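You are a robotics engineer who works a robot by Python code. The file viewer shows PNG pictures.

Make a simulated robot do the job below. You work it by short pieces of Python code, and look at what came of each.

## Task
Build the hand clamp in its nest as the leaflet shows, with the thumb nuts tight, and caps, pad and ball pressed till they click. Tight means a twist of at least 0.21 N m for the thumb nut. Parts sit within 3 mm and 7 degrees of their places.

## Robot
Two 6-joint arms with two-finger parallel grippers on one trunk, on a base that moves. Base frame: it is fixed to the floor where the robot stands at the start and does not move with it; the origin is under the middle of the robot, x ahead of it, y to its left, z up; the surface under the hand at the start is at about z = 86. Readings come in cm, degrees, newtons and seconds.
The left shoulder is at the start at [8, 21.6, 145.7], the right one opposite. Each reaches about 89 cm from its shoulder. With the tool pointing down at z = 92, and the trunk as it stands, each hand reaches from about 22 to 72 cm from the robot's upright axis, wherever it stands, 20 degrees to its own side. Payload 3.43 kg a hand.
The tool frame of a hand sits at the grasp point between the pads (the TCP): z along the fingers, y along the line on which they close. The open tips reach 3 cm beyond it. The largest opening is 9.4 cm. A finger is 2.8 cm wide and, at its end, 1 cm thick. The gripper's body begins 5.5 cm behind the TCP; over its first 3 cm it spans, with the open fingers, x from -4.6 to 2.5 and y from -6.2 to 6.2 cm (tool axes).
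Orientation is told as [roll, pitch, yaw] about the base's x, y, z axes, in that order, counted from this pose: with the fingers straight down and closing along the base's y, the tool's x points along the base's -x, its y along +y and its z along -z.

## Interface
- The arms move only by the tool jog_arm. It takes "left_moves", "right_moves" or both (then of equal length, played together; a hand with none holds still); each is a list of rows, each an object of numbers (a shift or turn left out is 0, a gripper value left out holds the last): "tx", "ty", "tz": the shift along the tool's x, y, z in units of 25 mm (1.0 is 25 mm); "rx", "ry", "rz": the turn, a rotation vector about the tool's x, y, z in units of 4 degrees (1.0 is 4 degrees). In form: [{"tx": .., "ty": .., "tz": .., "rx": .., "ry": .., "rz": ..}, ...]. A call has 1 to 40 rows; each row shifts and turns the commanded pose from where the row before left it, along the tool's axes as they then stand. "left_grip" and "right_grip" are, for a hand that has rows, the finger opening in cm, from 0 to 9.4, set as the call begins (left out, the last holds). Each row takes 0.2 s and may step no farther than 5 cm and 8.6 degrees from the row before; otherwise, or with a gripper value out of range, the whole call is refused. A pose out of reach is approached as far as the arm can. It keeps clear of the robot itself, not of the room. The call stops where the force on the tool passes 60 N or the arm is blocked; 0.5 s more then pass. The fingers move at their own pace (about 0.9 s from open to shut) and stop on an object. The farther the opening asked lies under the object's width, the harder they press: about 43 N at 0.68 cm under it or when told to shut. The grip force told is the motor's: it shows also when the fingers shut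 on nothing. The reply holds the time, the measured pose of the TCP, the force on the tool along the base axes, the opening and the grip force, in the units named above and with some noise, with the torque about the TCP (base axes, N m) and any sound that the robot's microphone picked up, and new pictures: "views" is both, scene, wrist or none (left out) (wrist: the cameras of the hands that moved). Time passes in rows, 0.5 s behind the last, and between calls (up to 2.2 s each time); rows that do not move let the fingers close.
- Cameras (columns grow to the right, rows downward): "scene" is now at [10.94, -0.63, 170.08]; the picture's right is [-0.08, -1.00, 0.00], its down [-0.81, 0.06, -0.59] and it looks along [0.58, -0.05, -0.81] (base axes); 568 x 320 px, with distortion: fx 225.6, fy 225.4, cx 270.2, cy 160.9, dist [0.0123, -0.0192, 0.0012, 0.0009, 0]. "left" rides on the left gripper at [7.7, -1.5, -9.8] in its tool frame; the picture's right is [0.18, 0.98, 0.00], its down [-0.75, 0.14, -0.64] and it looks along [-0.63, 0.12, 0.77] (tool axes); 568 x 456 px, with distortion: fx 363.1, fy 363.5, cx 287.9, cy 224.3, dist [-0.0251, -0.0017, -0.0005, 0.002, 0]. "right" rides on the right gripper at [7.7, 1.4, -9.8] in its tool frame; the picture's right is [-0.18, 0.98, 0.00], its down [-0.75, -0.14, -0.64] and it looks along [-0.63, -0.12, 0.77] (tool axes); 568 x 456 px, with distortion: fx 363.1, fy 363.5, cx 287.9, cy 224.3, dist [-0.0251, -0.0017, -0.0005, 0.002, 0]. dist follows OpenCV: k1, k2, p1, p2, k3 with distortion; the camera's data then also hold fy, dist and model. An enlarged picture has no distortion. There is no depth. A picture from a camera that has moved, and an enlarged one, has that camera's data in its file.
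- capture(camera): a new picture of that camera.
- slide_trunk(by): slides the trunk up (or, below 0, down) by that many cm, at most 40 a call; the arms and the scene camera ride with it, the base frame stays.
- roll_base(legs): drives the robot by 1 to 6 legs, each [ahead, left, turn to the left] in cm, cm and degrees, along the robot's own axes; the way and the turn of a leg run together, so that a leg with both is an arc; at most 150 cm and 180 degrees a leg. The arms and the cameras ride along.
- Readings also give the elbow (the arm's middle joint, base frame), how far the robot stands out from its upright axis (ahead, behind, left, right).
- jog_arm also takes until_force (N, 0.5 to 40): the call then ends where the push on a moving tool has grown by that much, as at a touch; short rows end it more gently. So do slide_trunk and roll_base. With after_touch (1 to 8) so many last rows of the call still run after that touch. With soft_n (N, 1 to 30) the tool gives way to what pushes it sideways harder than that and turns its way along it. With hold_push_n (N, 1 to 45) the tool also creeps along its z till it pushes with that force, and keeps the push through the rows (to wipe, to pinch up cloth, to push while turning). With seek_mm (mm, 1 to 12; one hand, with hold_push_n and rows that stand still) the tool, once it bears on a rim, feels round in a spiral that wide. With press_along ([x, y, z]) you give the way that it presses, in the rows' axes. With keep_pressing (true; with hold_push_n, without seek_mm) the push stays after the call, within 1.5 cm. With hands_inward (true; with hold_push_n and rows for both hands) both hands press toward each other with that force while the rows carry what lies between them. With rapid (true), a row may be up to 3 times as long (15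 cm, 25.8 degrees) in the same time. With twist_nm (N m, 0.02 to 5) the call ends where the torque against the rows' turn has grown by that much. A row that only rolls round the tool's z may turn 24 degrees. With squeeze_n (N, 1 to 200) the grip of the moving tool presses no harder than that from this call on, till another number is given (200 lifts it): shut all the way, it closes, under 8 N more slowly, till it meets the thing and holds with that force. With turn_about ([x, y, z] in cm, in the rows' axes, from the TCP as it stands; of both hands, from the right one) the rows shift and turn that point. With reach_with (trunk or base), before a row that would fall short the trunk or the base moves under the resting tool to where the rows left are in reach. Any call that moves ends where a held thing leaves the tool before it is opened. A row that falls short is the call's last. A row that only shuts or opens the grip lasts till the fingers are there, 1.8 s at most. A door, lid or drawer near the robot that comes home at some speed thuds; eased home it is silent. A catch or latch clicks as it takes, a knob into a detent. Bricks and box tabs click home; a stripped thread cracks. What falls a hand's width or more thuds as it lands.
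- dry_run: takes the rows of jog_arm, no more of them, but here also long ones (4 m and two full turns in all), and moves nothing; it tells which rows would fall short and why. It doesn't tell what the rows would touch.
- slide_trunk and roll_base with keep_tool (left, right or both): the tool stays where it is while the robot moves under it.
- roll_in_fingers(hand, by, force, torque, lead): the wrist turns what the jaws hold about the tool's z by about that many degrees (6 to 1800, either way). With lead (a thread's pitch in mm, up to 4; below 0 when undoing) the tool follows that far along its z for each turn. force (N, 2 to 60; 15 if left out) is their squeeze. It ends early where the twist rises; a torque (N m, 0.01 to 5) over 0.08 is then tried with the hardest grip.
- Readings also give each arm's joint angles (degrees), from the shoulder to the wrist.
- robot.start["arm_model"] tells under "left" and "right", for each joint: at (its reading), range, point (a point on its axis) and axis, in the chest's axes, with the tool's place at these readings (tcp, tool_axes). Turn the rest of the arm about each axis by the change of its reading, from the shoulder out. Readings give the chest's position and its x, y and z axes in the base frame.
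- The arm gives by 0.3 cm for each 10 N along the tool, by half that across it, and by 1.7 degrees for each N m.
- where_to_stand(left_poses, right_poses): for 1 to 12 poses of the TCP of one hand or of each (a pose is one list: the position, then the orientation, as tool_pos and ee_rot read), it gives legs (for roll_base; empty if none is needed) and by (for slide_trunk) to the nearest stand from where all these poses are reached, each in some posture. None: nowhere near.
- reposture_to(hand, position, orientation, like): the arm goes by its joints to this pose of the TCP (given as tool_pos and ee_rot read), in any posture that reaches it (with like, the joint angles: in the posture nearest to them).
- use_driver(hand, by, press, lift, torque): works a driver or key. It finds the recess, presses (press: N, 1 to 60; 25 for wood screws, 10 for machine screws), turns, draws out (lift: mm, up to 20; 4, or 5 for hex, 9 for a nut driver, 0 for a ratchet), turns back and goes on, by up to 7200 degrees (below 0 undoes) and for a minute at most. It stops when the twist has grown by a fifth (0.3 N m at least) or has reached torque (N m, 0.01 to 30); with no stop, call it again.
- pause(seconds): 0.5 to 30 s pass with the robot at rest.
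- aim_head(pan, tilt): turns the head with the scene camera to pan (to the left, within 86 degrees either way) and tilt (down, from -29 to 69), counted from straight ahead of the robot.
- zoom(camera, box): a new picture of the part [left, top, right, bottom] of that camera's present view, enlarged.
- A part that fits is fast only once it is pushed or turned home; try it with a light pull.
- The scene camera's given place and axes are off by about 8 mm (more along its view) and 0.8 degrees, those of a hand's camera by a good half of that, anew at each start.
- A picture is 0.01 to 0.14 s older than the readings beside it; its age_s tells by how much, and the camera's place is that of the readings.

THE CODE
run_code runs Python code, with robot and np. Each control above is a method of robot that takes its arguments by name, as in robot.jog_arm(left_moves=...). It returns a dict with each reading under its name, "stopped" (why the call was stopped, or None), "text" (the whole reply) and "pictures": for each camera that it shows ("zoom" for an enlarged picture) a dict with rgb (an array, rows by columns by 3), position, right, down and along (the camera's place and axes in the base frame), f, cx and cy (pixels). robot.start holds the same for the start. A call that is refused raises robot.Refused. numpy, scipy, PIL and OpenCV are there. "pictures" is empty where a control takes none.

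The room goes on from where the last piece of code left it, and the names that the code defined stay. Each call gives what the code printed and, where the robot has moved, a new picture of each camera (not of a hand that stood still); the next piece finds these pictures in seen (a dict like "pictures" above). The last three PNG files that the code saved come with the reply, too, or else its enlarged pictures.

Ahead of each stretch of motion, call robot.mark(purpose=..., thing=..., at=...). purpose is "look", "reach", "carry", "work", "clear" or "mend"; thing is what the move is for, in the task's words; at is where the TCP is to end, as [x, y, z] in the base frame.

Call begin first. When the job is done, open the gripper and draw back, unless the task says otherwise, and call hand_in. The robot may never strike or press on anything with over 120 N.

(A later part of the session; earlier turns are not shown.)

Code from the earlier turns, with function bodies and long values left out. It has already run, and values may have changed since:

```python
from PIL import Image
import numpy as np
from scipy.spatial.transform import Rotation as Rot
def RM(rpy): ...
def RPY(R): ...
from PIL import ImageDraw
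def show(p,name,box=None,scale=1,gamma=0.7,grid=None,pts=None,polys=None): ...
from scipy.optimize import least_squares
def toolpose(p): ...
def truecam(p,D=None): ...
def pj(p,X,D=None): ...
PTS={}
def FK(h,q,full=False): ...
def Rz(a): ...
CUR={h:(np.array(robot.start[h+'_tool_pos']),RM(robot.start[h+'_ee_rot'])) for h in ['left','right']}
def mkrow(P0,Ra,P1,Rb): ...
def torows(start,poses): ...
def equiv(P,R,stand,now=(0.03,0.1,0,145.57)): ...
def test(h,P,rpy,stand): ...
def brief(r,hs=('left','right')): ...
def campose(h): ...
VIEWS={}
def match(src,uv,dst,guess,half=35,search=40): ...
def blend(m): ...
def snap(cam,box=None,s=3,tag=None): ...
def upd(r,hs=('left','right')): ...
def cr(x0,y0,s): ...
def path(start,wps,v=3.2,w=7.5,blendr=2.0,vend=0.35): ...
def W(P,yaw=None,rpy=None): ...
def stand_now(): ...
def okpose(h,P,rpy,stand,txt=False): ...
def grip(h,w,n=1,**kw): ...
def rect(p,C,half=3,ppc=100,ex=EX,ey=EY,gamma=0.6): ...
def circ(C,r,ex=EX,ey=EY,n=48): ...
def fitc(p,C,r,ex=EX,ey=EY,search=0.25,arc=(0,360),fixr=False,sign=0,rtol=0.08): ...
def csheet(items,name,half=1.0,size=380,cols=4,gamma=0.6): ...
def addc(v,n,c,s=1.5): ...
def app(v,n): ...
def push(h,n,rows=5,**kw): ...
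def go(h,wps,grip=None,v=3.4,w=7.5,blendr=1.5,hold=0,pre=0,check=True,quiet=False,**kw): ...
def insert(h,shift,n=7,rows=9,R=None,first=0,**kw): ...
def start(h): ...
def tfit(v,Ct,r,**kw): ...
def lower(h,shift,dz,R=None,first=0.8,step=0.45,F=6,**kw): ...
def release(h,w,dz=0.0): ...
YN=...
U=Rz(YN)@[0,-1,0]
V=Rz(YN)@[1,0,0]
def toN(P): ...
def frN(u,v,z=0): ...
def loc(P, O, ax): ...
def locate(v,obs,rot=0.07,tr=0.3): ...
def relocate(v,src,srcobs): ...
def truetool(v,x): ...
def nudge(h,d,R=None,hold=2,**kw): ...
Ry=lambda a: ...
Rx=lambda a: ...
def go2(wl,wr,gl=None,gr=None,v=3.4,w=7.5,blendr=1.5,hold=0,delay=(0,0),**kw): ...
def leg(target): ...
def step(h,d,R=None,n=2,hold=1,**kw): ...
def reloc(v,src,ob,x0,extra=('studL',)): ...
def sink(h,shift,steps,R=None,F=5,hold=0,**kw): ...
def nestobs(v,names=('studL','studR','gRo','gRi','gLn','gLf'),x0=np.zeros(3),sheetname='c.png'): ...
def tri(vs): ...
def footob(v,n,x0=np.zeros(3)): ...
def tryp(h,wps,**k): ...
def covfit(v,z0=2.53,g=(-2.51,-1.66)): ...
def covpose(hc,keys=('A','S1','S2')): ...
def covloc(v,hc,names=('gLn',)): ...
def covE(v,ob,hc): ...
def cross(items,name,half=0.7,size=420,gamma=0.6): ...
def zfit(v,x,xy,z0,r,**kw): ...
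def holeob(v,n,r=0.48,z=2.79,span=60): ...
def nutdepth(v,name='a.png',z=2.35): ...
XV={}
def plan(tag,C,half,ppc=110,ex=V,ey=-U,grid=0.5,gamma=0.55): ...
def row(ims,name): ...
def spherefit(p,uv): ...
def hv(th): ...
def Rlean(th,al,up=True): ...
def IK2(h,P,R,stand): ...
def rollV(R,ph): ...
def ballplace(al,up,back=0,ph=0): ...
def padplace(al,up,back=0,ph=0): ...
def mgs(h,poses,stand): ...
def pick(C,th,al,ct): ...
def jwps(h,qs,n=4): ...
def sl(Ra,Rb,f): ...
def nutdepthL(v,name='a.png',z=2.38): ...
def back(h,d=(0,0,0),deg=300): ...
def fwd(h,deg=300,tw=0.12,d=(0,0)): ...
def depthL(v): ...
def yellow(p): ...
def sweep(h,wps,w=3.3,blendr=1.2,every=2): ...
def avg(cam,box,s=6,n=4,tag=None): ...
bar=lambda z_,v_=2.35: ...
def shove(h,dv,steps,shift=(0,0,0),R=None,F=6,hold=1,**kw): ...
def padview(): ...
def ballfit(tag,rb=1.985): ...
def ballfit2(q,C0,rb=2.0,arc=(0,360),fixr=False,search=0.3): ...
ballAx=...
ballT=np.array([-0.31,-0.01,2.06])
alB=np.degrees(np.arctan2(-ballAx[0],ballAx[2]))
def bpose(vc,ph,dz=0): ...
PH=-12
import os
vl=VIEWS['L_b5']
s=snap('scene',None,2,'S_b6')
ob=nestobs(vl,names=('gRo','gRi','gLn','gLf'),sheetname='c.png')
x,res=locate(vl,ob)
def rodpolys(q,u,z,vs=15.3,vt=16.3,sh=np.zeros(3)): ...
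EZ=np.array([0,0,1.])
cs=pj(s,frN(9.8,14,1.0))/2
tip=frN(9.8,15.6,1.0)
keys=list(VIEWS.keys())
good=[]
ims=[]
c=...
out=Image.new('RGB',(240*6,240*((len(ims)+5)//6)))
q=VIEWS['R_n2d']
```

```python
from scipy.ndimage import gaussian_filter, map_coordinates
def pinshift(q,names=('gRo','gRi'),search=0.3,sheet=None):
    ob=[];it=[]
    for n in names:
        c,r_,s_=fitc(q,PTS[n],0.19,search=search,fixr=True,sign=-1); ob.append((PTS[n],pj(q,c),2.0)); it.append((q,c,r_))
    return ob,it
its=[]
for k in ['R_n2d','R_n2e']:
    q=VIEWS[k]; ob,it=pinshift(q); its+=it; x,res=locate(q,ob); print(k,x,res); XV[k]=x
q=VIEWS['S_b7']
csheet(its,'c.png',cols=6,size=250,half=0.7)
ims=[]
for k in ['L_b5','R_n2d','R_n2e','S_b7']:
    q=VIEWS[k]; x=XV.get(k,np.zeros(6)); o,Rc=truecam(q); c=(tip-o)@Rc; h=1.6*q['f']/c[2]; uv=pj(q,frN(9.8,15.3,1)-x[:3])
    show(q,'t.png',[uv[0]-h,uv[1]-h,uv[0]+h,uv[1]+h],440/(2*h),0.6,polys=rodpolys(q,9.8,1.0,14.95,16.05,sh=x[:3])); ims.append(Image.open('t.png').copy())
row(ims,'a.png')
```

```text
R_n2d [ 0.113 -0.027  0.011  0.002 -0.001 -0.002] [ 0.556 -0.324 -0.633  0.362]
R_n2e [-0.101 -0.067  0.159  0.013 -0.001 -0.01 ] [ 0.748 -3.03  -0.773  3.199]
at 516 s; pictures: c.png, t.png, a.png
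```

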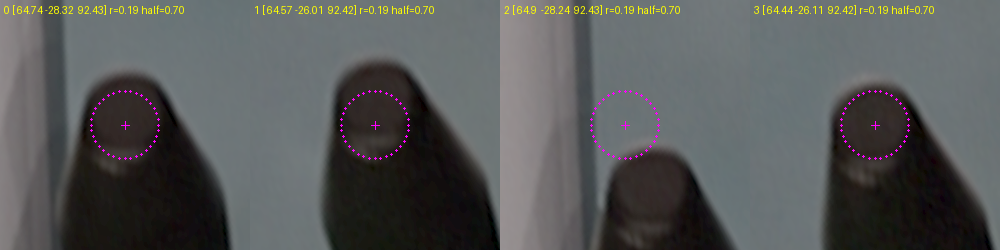

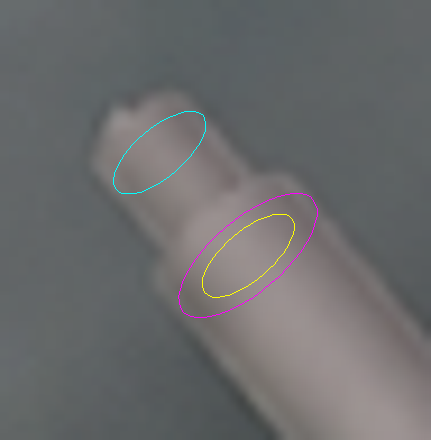

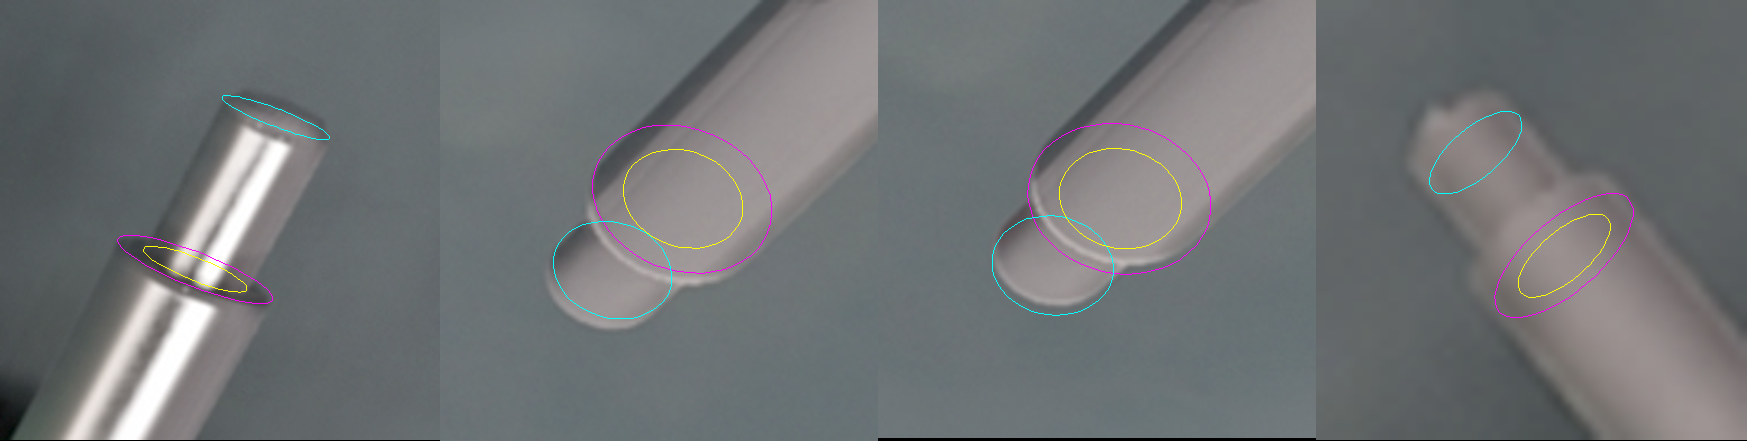

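```python
man={'R_n2d':{'gRo':(64.825,-28.33),'gRi':(64.73,-26.025)},'R_n2e':{'gRo':(64.56,-28.38),'gRi':(64.485,-26.115)}}
its=[]
for k,m in man.items():
    q=VIEWS[k]; ob=[]
    for n,(a,b) in m.items():
        c=np.array([a,b,PTS[n][2]]); ob.append((PTS[n],pj(q,c),1.5)); its.append((q,c,0.19))
    x,res=locate(q,ob); XV[k]=x; print(k,x,res)
csheet(its,'c.png',cols=6,size=250,half=0.7)
def camx(k):
    q=VIEWS[k]; x=XV.get(k,np.zeros(6)); o,R=truecam(q)
    if q['cam']=='scene': return o+x[:3],R
    t,Rt=toolpose(q); dR=Rot.from_rotvec(np.radians(x[3:])).as_matrix(); return t+x[:3]+dR@(o-t),dR@R
def pjx(k,X):
    q=VIEWS[k]; o,R=camx(k); c=(np.asarray(X,float)-o)@R
    return np.stack([q['cx']+q['f']*c[...,0]/c[...,2],q['cy']+q['f']*c[...,1]/c[...,2]],-1)
def sil(k,p,vs_,r):
    # silhouettes of cylinder; p=(u,z,du,dz)
    o,R=camx(k); out=[]
    for v_ in vs_:
        C=frN(p[0]+p[2]*(v_-15.5),v_,p[1]+p[3]*(v_-15.5)); ax=V+p[2]*U+p[3]*EZ; ax/=np.linalg.norm(ax)
        d=o-C; d-=ax*(d@ax); D=np.linalg.norm(d); d/=D; e=np.cross(ax,d); ca=r/D; sa=np.sqrt(1-ca*ca)
        out.append([pjx(k,C+r*(ca*d+s_*sa*e)) for s_ in (1,-1)])
    return np.array(out)
GI={}
def gimg(k):
    if k not in GI:
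        g=255*(VIEWS[k]['rgb']/255.)**0.5; GI[k]=[gaussian_filter(g[...,c],1.2) for c in range(3)]
    return GI[k]
def edge(k,p0,n,w=6):
    ts=np.arange(-w,w+.01,0.25); P_=p0[None]+ts[:,None]*n[None]
    g=gimg(k); prof=np.stack([map_coordinates(c,[P_[:,1],P_[:,0]],order=1) for c in g],1)
    ch=prof[:,0]-0.5*(prof[:,1]+prof[:,2])   # rod is redder than the table
    d=-np.gradient(ch); i=d.argmax(); lo,hi=max(0,i-6),min(len(ts),i+7); ww=np.maximum(d[lo:hi]-0.4*d[i],0)
    return p0+n*(ts[lo:hi]@ww/ww.sum())
p=np.array([9.8,1.0,0,0]); E=[]
for k in ['L_b5','R_n2d','R_n2e']:
    vs_=np.arange(12.6,14.7,0.15); S=sil(k,p,vs_,0.58)
    for i,v_ in enumerate(vs_):
        for j in (0,1):
            t=S[min(i+1,len(vs_)-1),j]-S[max(i-1,0),j]; n=np.array([-t[1],t[0]]); n/=np.linalg.norm(n)
            if n@(S[i,j]-S[i,1-j])<0: n=-n
            E.append((k,v_,j,edge(k,S[i,j],n,8),n))
def rf(y):
    return np.array([ (sil(k,[y[0],y[1],y[2],0],[v_],y[3])[0,j]-e)@n for k,v_,j,e,n in E])
so=least_squares(rf,[9.8,1.0,0,0.58],loss='soft_l1',f_scale=0.7); print(so.x); 
for k in ['L_b5','R_n2d','R_n2e']:
    for j in (0,1): print(k,j,np.round([r for r,e in zip(so.fun,E) if e[0]==k and e[2]==j],1))
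ims=[]
for k in ['L_b5','R_n2d','R_n2e']:
    q=VIEWS[k]; o,Rc=camx(k); c=(tip-o)@Rc; h=2.6*q['f']/c[2]; uv=pjx(k,frN(9.8,14.3,1))
    y=so.x; pl=[pjx(k,circ(frN(y[0],14.95,y[1]),y[3],U,EZ)),pjx(k,circ(frN(y[0],16.0,y[1]),0.39,U,EZ))]
    show(q,'t.png',[uv[0]-h,uv[1]-h,uv[0]+h,uv[1]+h],560/(2*h),0.6,polys=pl,pts=[e[3] for e in E if e[0]==k][::3]); ims.append(Image.open('t.png').copy())
os.remove('t.png'); row(ims,'a.png')
```

```text
R_n2d [ 0.014 -0.013 -0.003 -0.    -0.    -0.   ] [ 0.009  0.053 -0.016 -0.056]
R_n2e [ 0.031  0.007  0.178 -0.002 -0.003  0.002] [-0.334  0.116  0.346 -0.079]
[9.764 1.253 0.011 0.532]
L_b5 0 [-0.7  0.2  0.5  0.4 -0.1 -0.2  0.6  0.7  0.1  0.5  0.7  0.2  0.7  0.6]
L_b5 1 [-8.  -8.2  2.1 -8.3 -8.4  1.8  1.7  1.7  1.4  1.4  1.   1.3  1.   0.7]
R_n2d 0 [-0.2  0.1 -0.1 -0.1  0.4  0.5  0.6  0.6 -0.8  0.8  0.7  0.8  1.2  1. ]
R_n2d 1 [-0.2 -0.4 -0.8 -0.2 -0.3 -0.3 -0.4 -0.3 -0.2 -0.7 -0.5 -0.4 -0.4 -0.1]
R_n2e 0 [-1.3 -1.3 -0.7 -0.5 -0.7 -1.1 -0.5 -0.3 -0.5 -1.  -0.9 -0.8 -0.7 -0.8]
R_n2e 1 [ 0.   0.   0.1  0.2 -0.1  0.3 -0.1 -0.2 -0.5 -0.1  0.1  0.1  0.2 -0.2]
at 516 s; pictures: c.png, a.png
```

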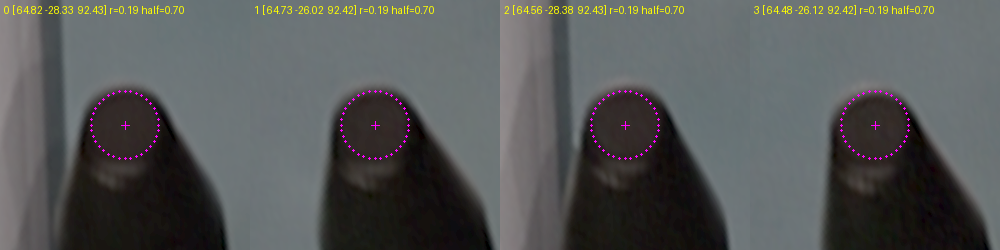

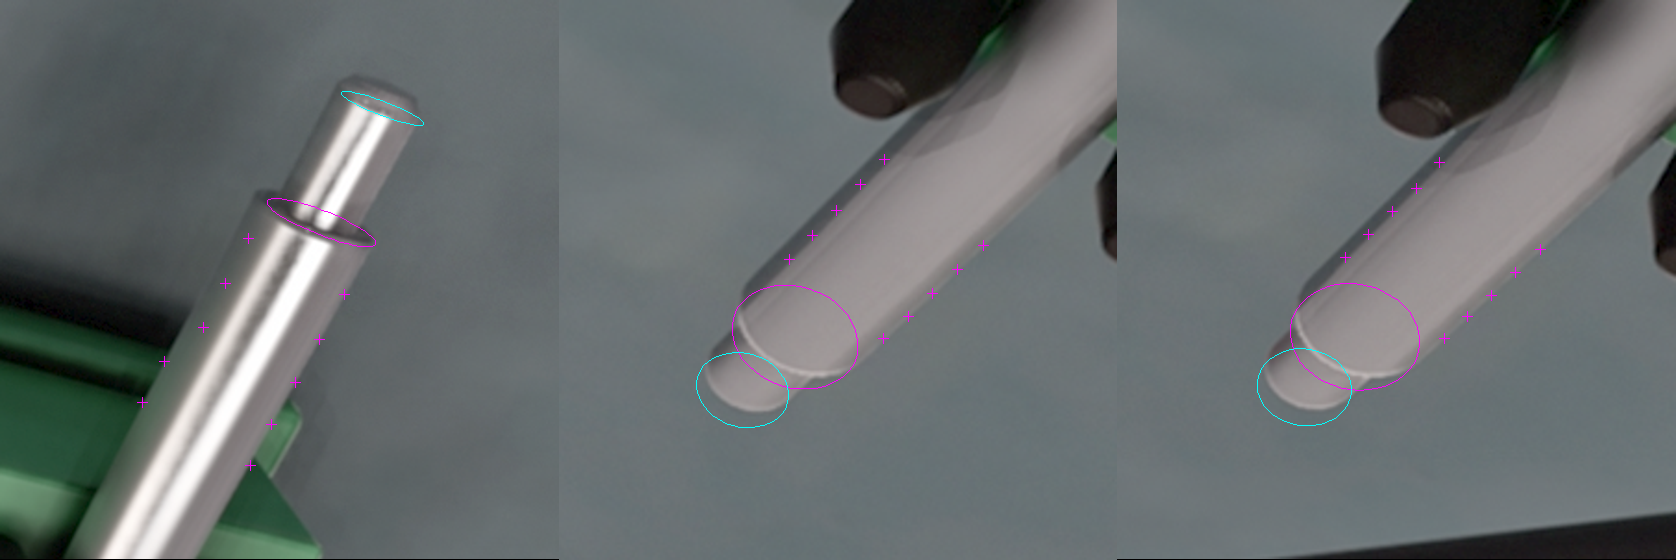

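```python
def rodsheet(u,z,vs,vt,keys=('L_b5','R_n2d','R_n2e'),name='a.png',r1=0.58,r2=0.38):
    ims=[]
    for k in keys:
        q=VIEWS[k]; o,Rc=camx(k); c=(tip-o)@Rc; h=1.4*q['f']/c[2]; uv=pjx(k,frN(9.8,15.2,1))
        S=sil(k,[u,z,0,0],[13,vs],r1); S2=sil(k,[u,z,0,0],[vs,vt],r2)
        pl=[pjx(k,circ(frN(u,vs,z),r1,U,EZ)),pjx(k,circ(frN(u,vt,z),r2,U,EZ)),S[:,0],S[:,1],S2[:,0],S2[:,1]]
        box=[int(uv[0]-h),int(uv[1]-h),int(uv[0]+h),int(uv[1]+h)]; sc=600/(box[2]-box[0])
        I=Image.fromarray((255*(q['rgb']/255.)**0.6).astype(np.uint8)).crop(box).resize((600,int((box[3]-box[1])*sc)),Image.BICUBIC); d=ImageDraw.Draw(I)
        T=lambda a,b:((a+0.5-box[0])*sc-0.5,(b+0.5-box[1])*sc-0.5)
        for l in pl:
            l=np.asarray(l); l=np.linspace(l[0],l[1],14) if len(l)==2 else l[::2]
            for a,b in l:
                X,Y=T(a,b); d.ellipse([X-1,Y-1,X+1,Y+1],fill=(255,0,255))
        ims.append(I)
    row(ims,name)
rodsheet(9.8,1.0,14.95,16.0)
```

```text
at 516 s; pictures: a.png
```

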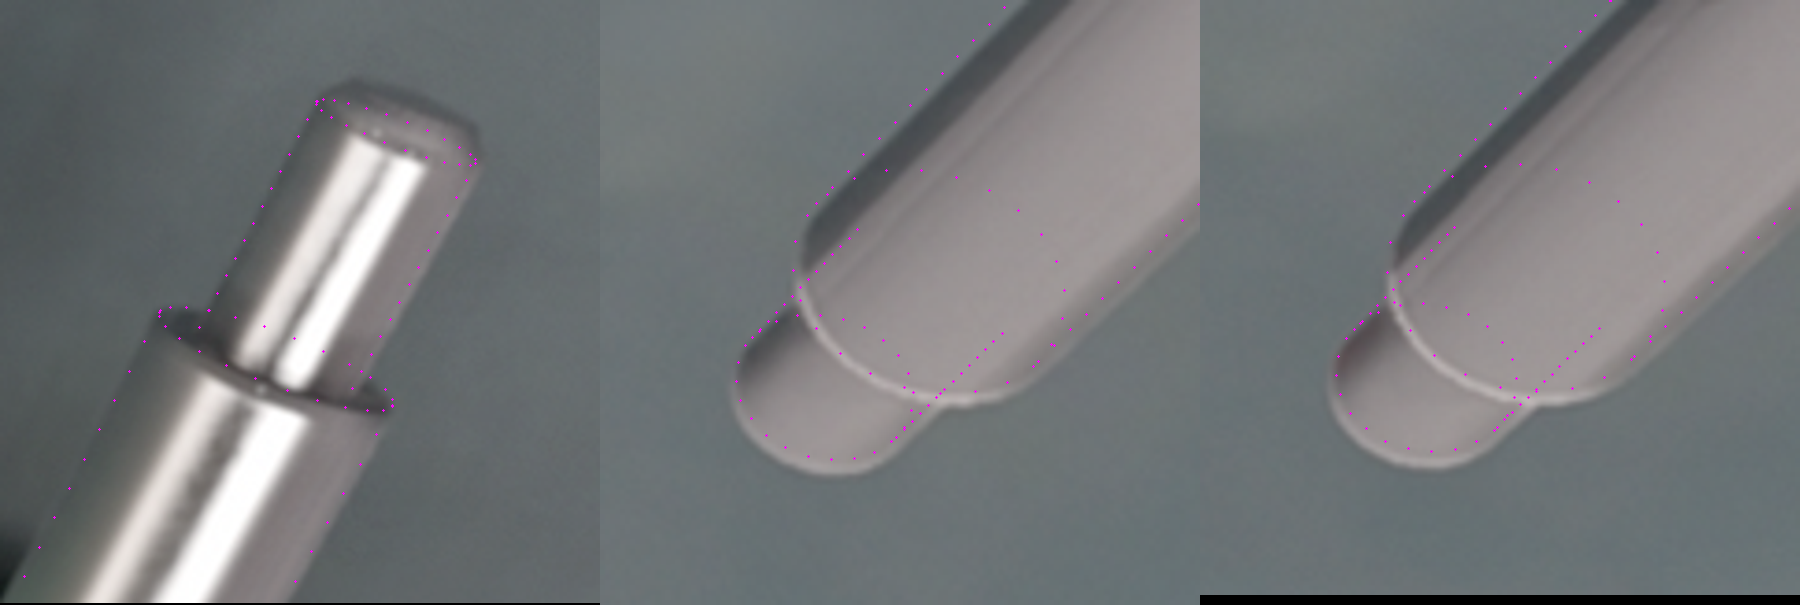

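```python
RU,RZ,RVS,RVT=9.79,1.04,14.93,16.13
def bpose(vc,ph=PH,dz=0):
    R=rollV(Rlean(YN+180,90-alB,False),ph); return frN(RU,vc,RZ+dz)-R@ballT,R
Pf,Rf=bpose(19.6,PH)
print(Pf,RPY(Rf),Rf@ballAx,-V)
wC=[(np.array([73.0,-24,99.0]),sl(RM([0,0,187]),Rf,0.35)),(Pf+[0.5,0,3.0],sl(RM([0,0,187]),Rf,0.85)),(Pf,Rf)]
print(tryp('left',wC))
robot.mark(purpose='carry',thing='ball',at=[float(a) for a in bpose(RVS+1.85)[0]])
r=go('left',wC,hold=2)
vl=snap('left',None,3,'L_b8'); show(vl,'a.png',None,0.67,0.6,pts=[pj(vl,PTS[n]) for n in ('gRo','gRi','gLn','gLf','studL','studR')])
cs=pj(VIEWS['S_b6'],frN(9.8,17,1.0))/2
q=avg('scene',[int(cs[0]-25),int(cs[1]-22),int(cs[0]+25),int(cs[1]+22)],6,4,'S_b8'); show(q,'b.png',None,3,0.7)
```

```text
[ 75.211 -26.475  92.748] [ 13.759 -29.05  175.863] [-0.999 -0.048  0.   ] [-0.999 -0.046 -0.   ]
every row is in reach
t=518.0 stopped=None
 left: pos [75.24, -26.61, 92.9] rot [14.0, -28.9, 175.9] F [-0.6, -0.2, -0.3] T [0.0, -0.01, -0.01] w 3.71 gf 42.5 q [7.2, 30.8, 0.0, 47.1, 24.5, -98.5, -153.4]
 base [20.56, -11.21, -35.2] chest [20.34, -10.98, 149.85]
 left joints allow a turn about the tool's z of: [10.0, -320.0]
 off [ 0.018 -0.103  0.19 ] [-0.139 -0.07   0.102] 10 rows
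at 518 s; pictures: scene, left, a.png, b.png
```

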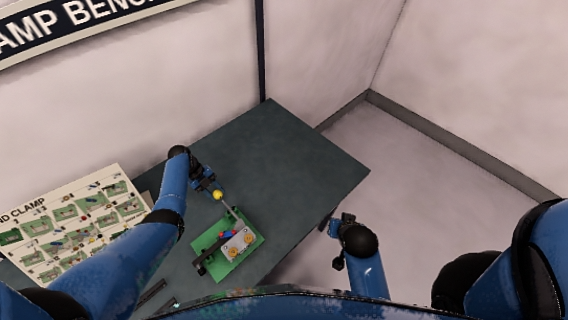

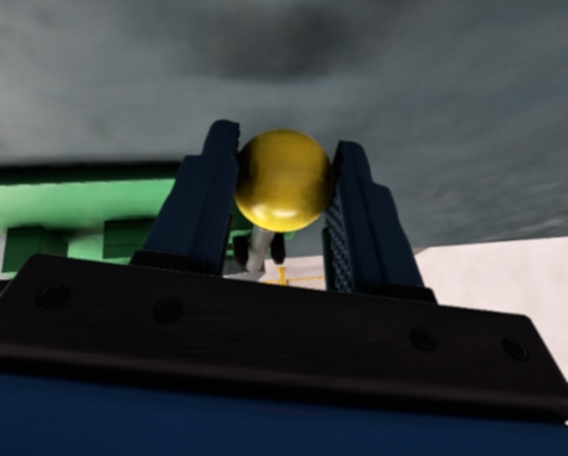

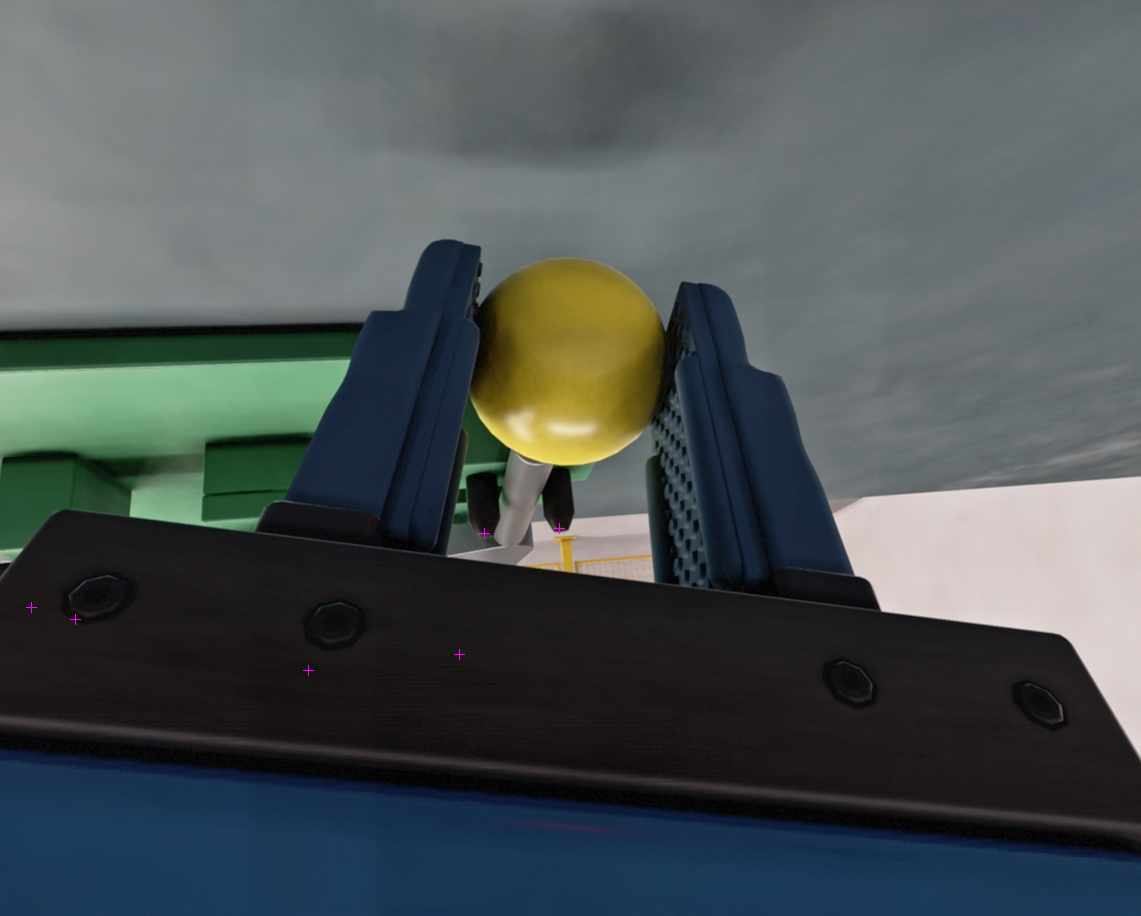

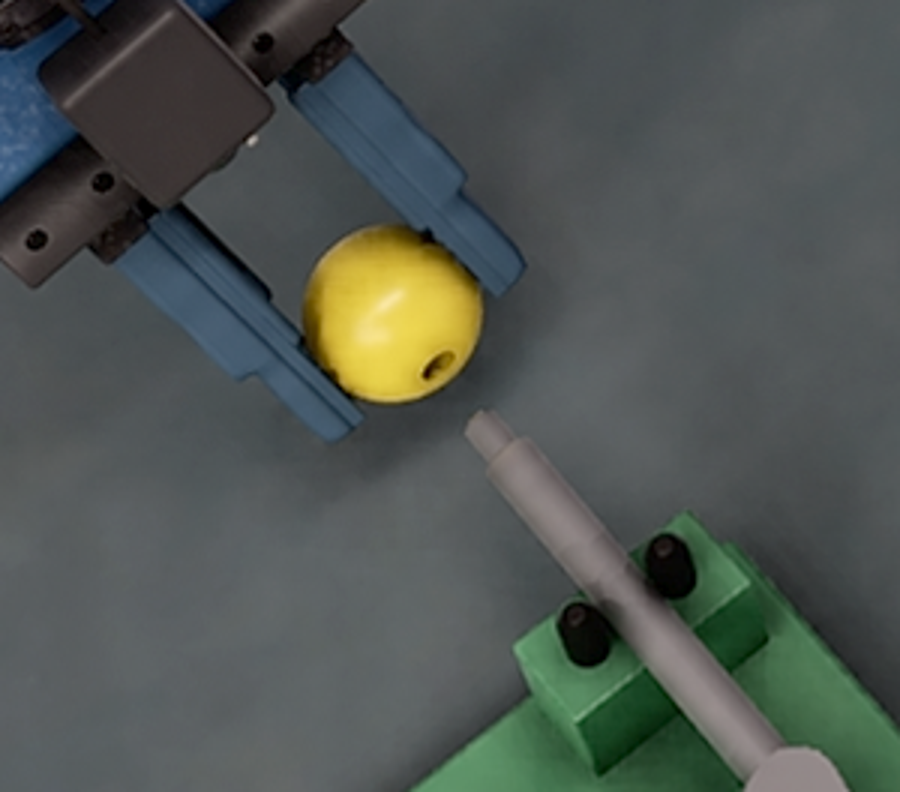

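```python
cs=pj(VIEWS['S_b6'],frN(9.8,17,1.0))/2
q=avg('scene',[int(cs[0]-18),int(cs[1]-16),int(cs[0]+22),int(cs[1]+22)],6,10,'S_b8')
P,R=CUR['left']; Cb=P+R@ballT; print(toN(Cb))
# head view: tie to guide pins
ob=[];it=[]
for n in ('gRo','gRi'):
    c,r_,s_=fitc(q,PTS[n],0.19,search=0.3,fixr=True,sign=-1); it.append((q,c,r_)); print(n,toN(c)-toN(PTS[n]))
Cs,itb=ballfit2(q,Cb,fixr=True,search=0.4); print('ball in head',toN(Cs))
hole=Cs+(-V)*1.9
show(q,'b.png',None,5,0.8,polys=[pj(q,circ(itb[1],itb[2],itb[3],itb[4])),pj(q,circ(hole,0.55,U,EZ))]+[pj(q,circ(a[1],0.19)) for a in it]+[pj(q,circ(frN(RU,RVS,RZ),0.58,U,EZ)),pj(q,circ(frN(RU,16.0,RZ),0.39,U,EZ))])
ql=avg('left',[215,110,350,290],5,3,'L_b9')
show(ql,'a.png',[0,ql['rgb'].shape[0]//2,ql['rgb'].shape[1],ql['rgb'].shape[0]],2,0.5,polys=[pj(ql,circ(PTS[n],0.19)) for n in ('gRo','gRi')]+[pj(ql,circ(frN(RU,RVS,RZ),0.58,U,EZ)),pj(ql,circ(frN(RU,16.0,RZ),0.39,U,EZ))])
Cl,itl=ballfit2(ql,Cb); t_,R_=toolpose(ql); print('ball in tool',(Cl-t_)@R_)
```

```text
[ 9.9   19.615  1.229]
gRo [0.02  0.096 0.   ]
gRi [0.019 0.081 0.   ]
ball in head [ 9.957 19.709  1.289]
ball in tool [-0.337 -0.007  2.131]
at 518 s; pictures: b.png, a.png
```

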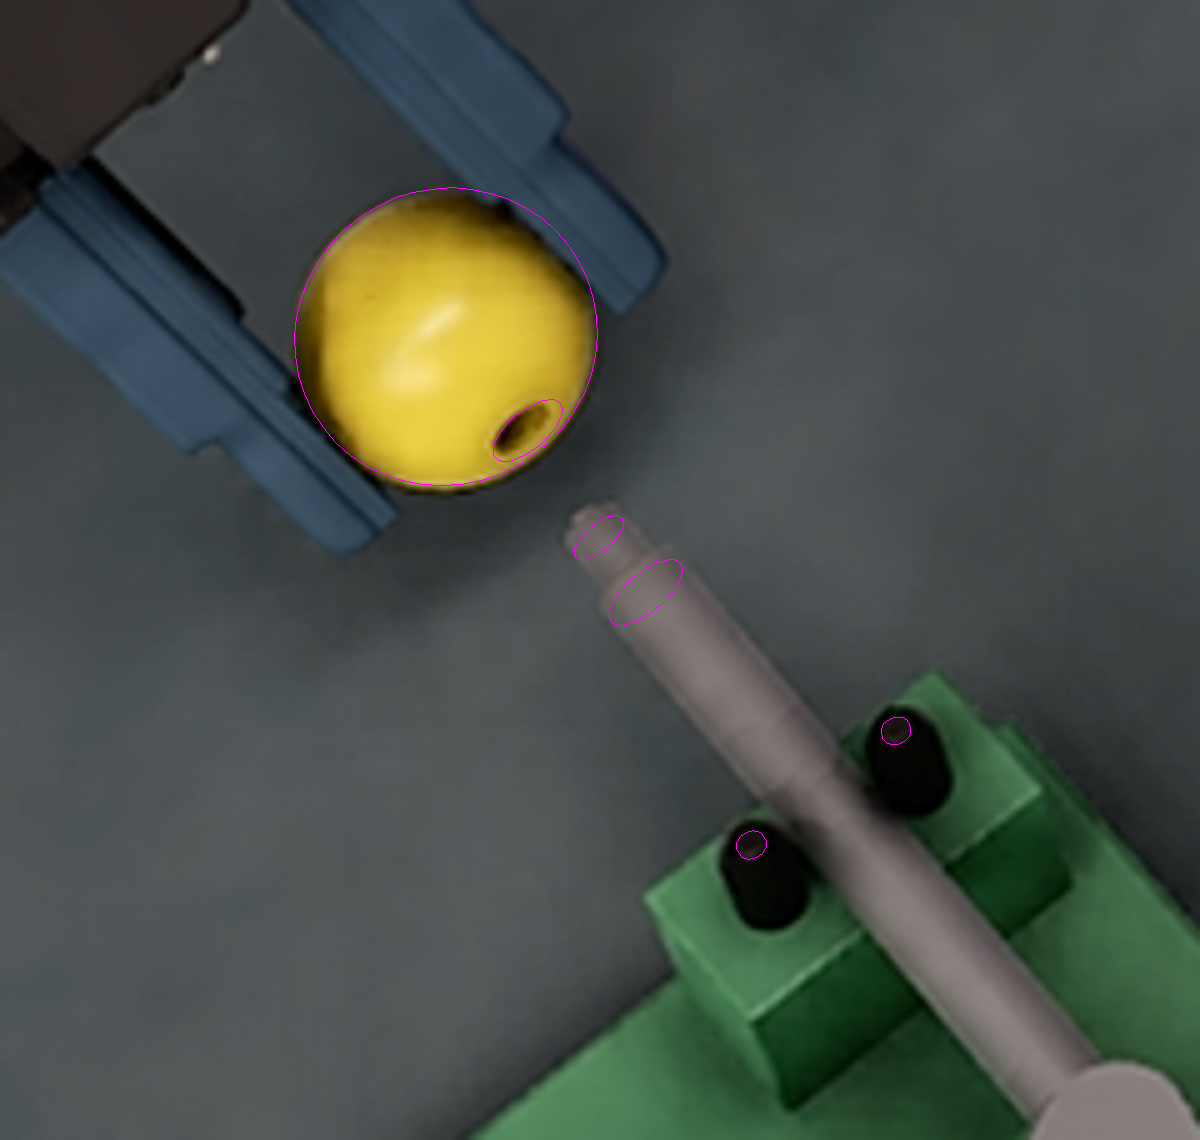

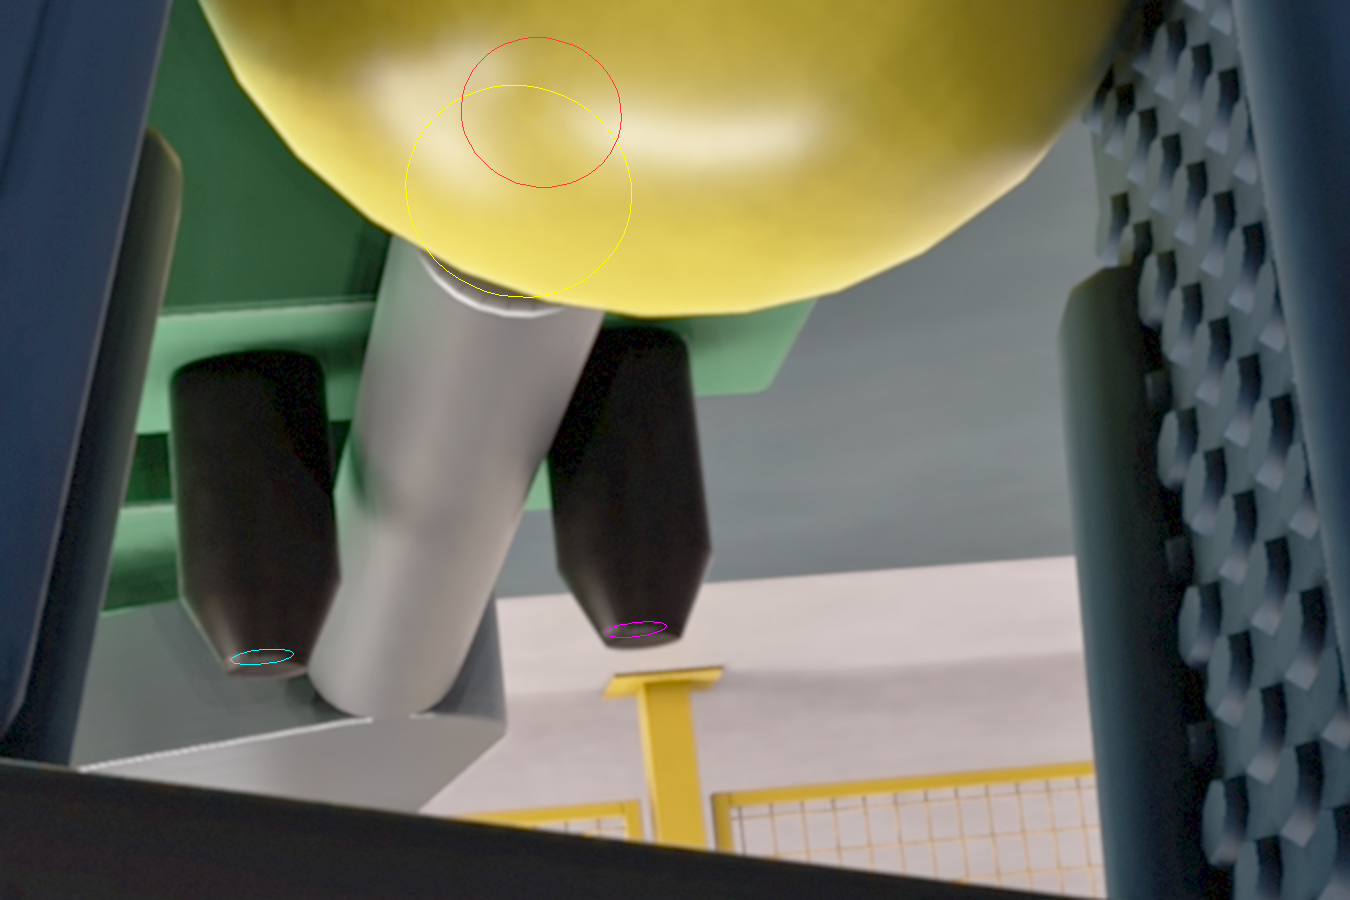

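```python
def unT(px,py,box,sc): return np.array([(px+0.5)/sc+box[0]-0.5,(py+0.5)/sc+box[1]-0.5])
H_=ql['rgb'].shape[0]; box=[0,H_//2,0,0]
ob=[(PTS['gRi'],unT(268,668,box,2),1.0),(PTS['gRo'],unT(644,637,box,2),1.0)]
x,res=locate(ql,ob); print(x,res,[x[:3]@U,x[:3]@V,x[2]]); XV['L_b9']=x
o,_=camx('L_b9'); print('cam',toN(o))
def rodover(k,u,z,name,box,sc=2,vs=RVS):
    q=VIEWS[k]; S=sil(k,[u,z,0,0],[6.5,vs],0.58)
    pl=[pjx(k,circ(frN(u,vs,z),0.58,U,EZ)),S[:,0],S[:,1]]+[pjx(k,circ(PTS[n],0.19)) for n in ('gRo','gRi')]
    I=Image.fromarray((255*(q['rgb']/255.)**0.5).astype(np.uint8)).crop(box); I=I.resize((I.width*sc,I.height*sc),Image.BICUBIC); d=ImageDraw.Draw(I)
    for l in pl:
        l=np.asarray(l); l=np.linspace(l[0],l[1],40) if len(l)==2 else l
        for a,b in l:
            X,Y=(a+0.5-box[0])*sc-0.5,(b+0.5-box[1])*sc-0.5; d.ellipse([X-1,Y-1,X+1,Y+1],fill=(255,0,255))
    I.save(name)
rodover('L_b9',RU,RZ,'a.png',[60,H_//2+70,380,H_//2+380],3)
tt,Rt=truetool(ql,x); 
for bt in (ballT,(Cl-t_)@R_): print(toN(tt+Rt@bt), toN(tt+Rt@(bt+1.88*ballAx)))
```

```text
[-0.119  0.02  -0.089 -0.013 -0.001 -0.004] [ 0.11  -0.805 -0.12   0.815] [np.float64(-0.02514167729903023), np.float64(-0.11838194001524578), np.float64(-0.0885512478678461)]
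cam [ 7.401 32.119  7.361]
[ 9.875 19.497  1.141] [ 9.882 17.617  1.139]
[ 9.888 19.438  1.094] [ 9.896 17.558  1.093]
at 518 s; pictures: a.png
```

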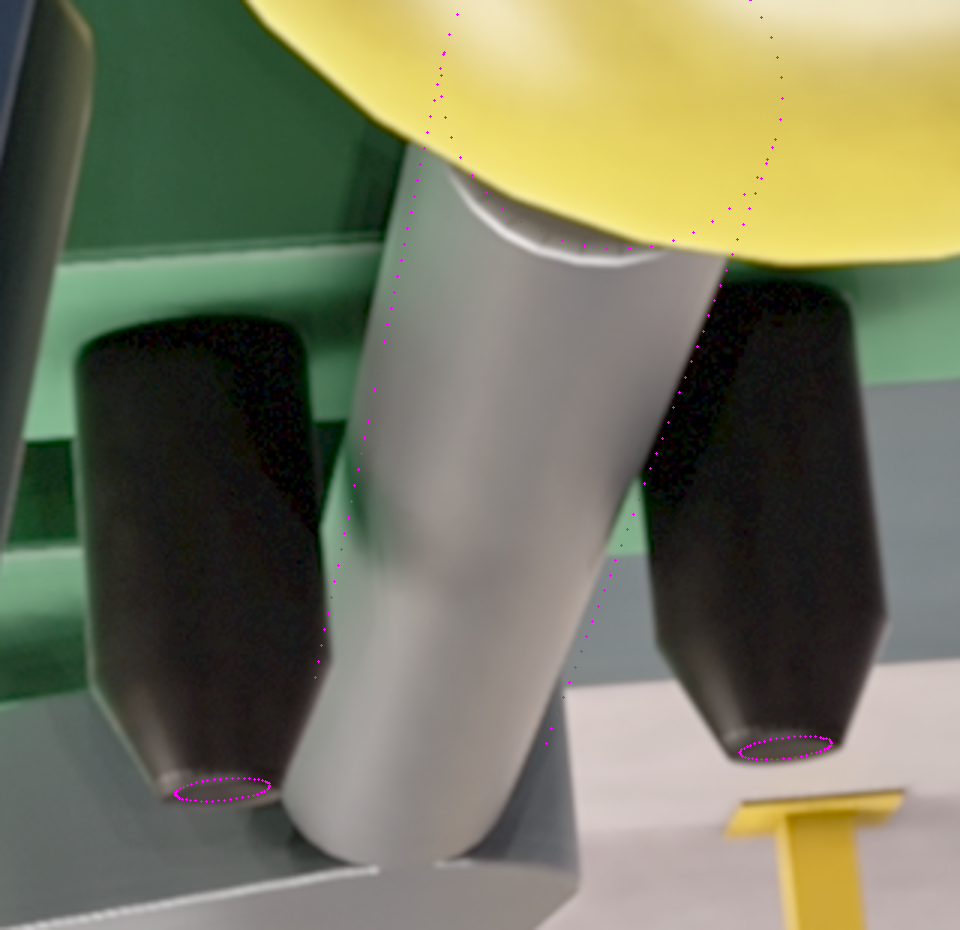

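```python
r=step('left',-0.11*U-1.0*V+np.array([0,0,-0.03]),R=Rf,n=2,hold=1)
ql=avg('left',[215,110,350,290],5,3,'L_b10')
q=avg('scene',[int(cs[0]-18),int(cs[1]-16),int(cs[0]+22),int(cs[1]+22)],6,10,'S_b10')
P,R=CUR['left']; Cb=P+R@ballT; print(toN(Cb))
it=[]
for n in ('gRo','gRi'):
    c,r_,s_=fitc(q,PTS[n],0.19,search=0.3,fixr=True,sign=-1); it.append((q,c,r_)); print(n,toN(c)-toN(PTS[n]))
Cs,itb=ballfit2(q,Cb,fixr=True,search=0.4); print('ball in head',toN(Cs))
show(q,'b.png',[80,40,180,170],9,0.8,polys=[pj(q,[frN(9.81,12,1.04),frN(9.81,19,1.04)])])
XV['L_b10']=XV['L_b9']*0
rodover('L_b10',9.75,1.085,'a.png',[40,H_//2+70,380,H_//2+400],3)
```

```text
t=518.8 stopped=None
 left: pos [74.32, -26.57, 92.71] rot [14.0, -28.9, 175.9] F [-0.1, -0.3, 0.0] T [0.01, -0.02, 0.04] w 3.71 gf 42.7 q [6.8, 28.6, 0.0, 50.6, 24.6, -99.4, -152.4]
 base [20.56, -11.21, -35.2] chest [20.3, -10.96, 149.85]
 left joints allow a turn about the tool's z of: [20.0, -320.0]
 moved [-0.99   0.016 -0.195]
[ 9.837 18.628  1.033]
gRo [0.021 0.089 0.   ]
gRi [0.011 0.086 0.   ]
ball in head [ 9.827 18.74   1.092]
at 519 s; pictures: scene, left, b.png, a.png
```

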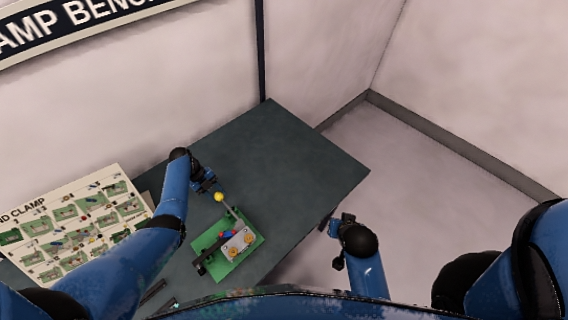

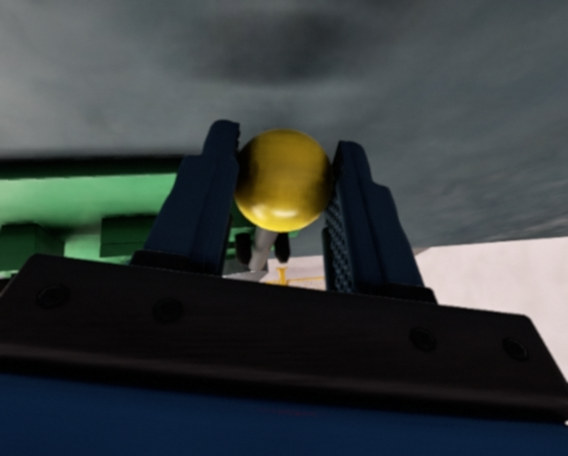

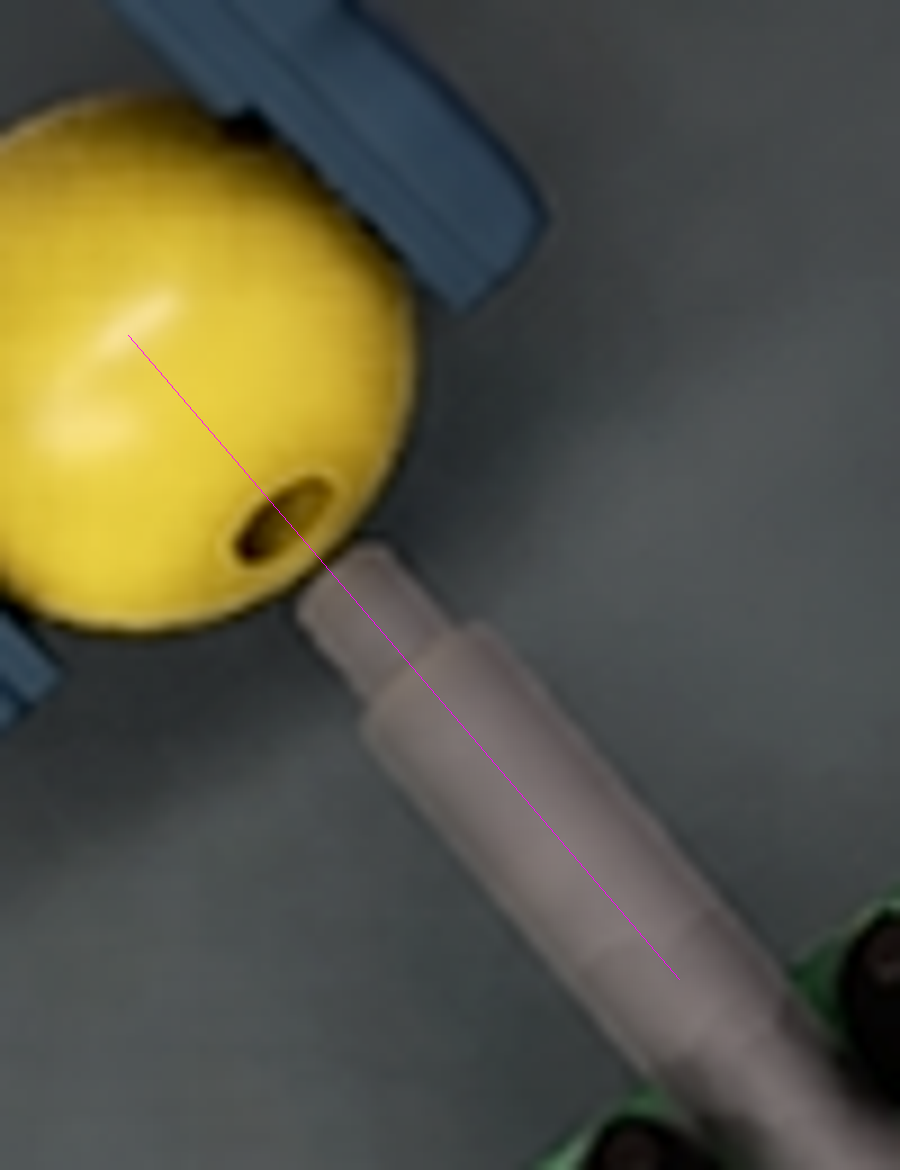

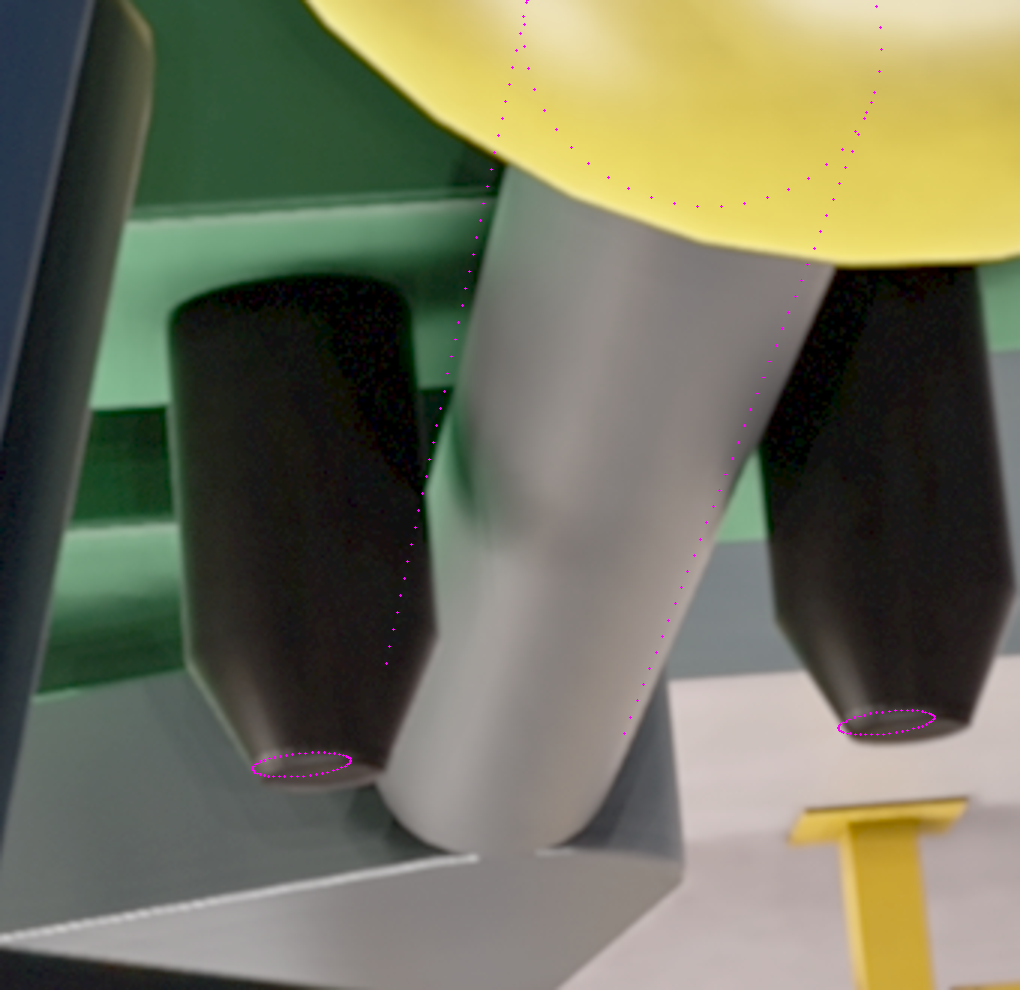

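```python
box=[40,H_//2+70,0,0]
ob=[(PTS['gRi'],unT(318,773,box,3),1.0),(PTS['gRo'],unT(906,727,box,3),1.0)]
x,res=locate(ql,ob); print(x,res,np.round([x[:3]@U,x[:3]@V,x[2]],3)); XV['L_b10']=x
tt,Rt=truetool(ql,x); Cl,itl=ballfit2(ql,Cb); t_,R_=toolpose(ql); print('ball in tool',(Cl-t_)@R_)
for bt in (ballT,(Cl-t_)@R_): print(toN(tt+Rt@bt), toN(tt+Rt@(bt+1.88*ballAx)))
rodover('L_b10',9.75,1.085,'a.png',[40,H_//2+70,400,H_//2+400],3)
```

```text
[-0.11   0.051 -0.055 -0.009 -0.001 -0.003] [ 0.086 -0.575 -0.098  0.585] [-0.056 -0.107 -0.055]
ball in tool [-0.336 -0.006  2.128]
[ 9.781 18.52   0.978] [ 9.789 16.641  0.976]
[ 9.794 18.464  0.934] [ 9.803 16.584  0.932]
at 519 s; pictures: a.png
```

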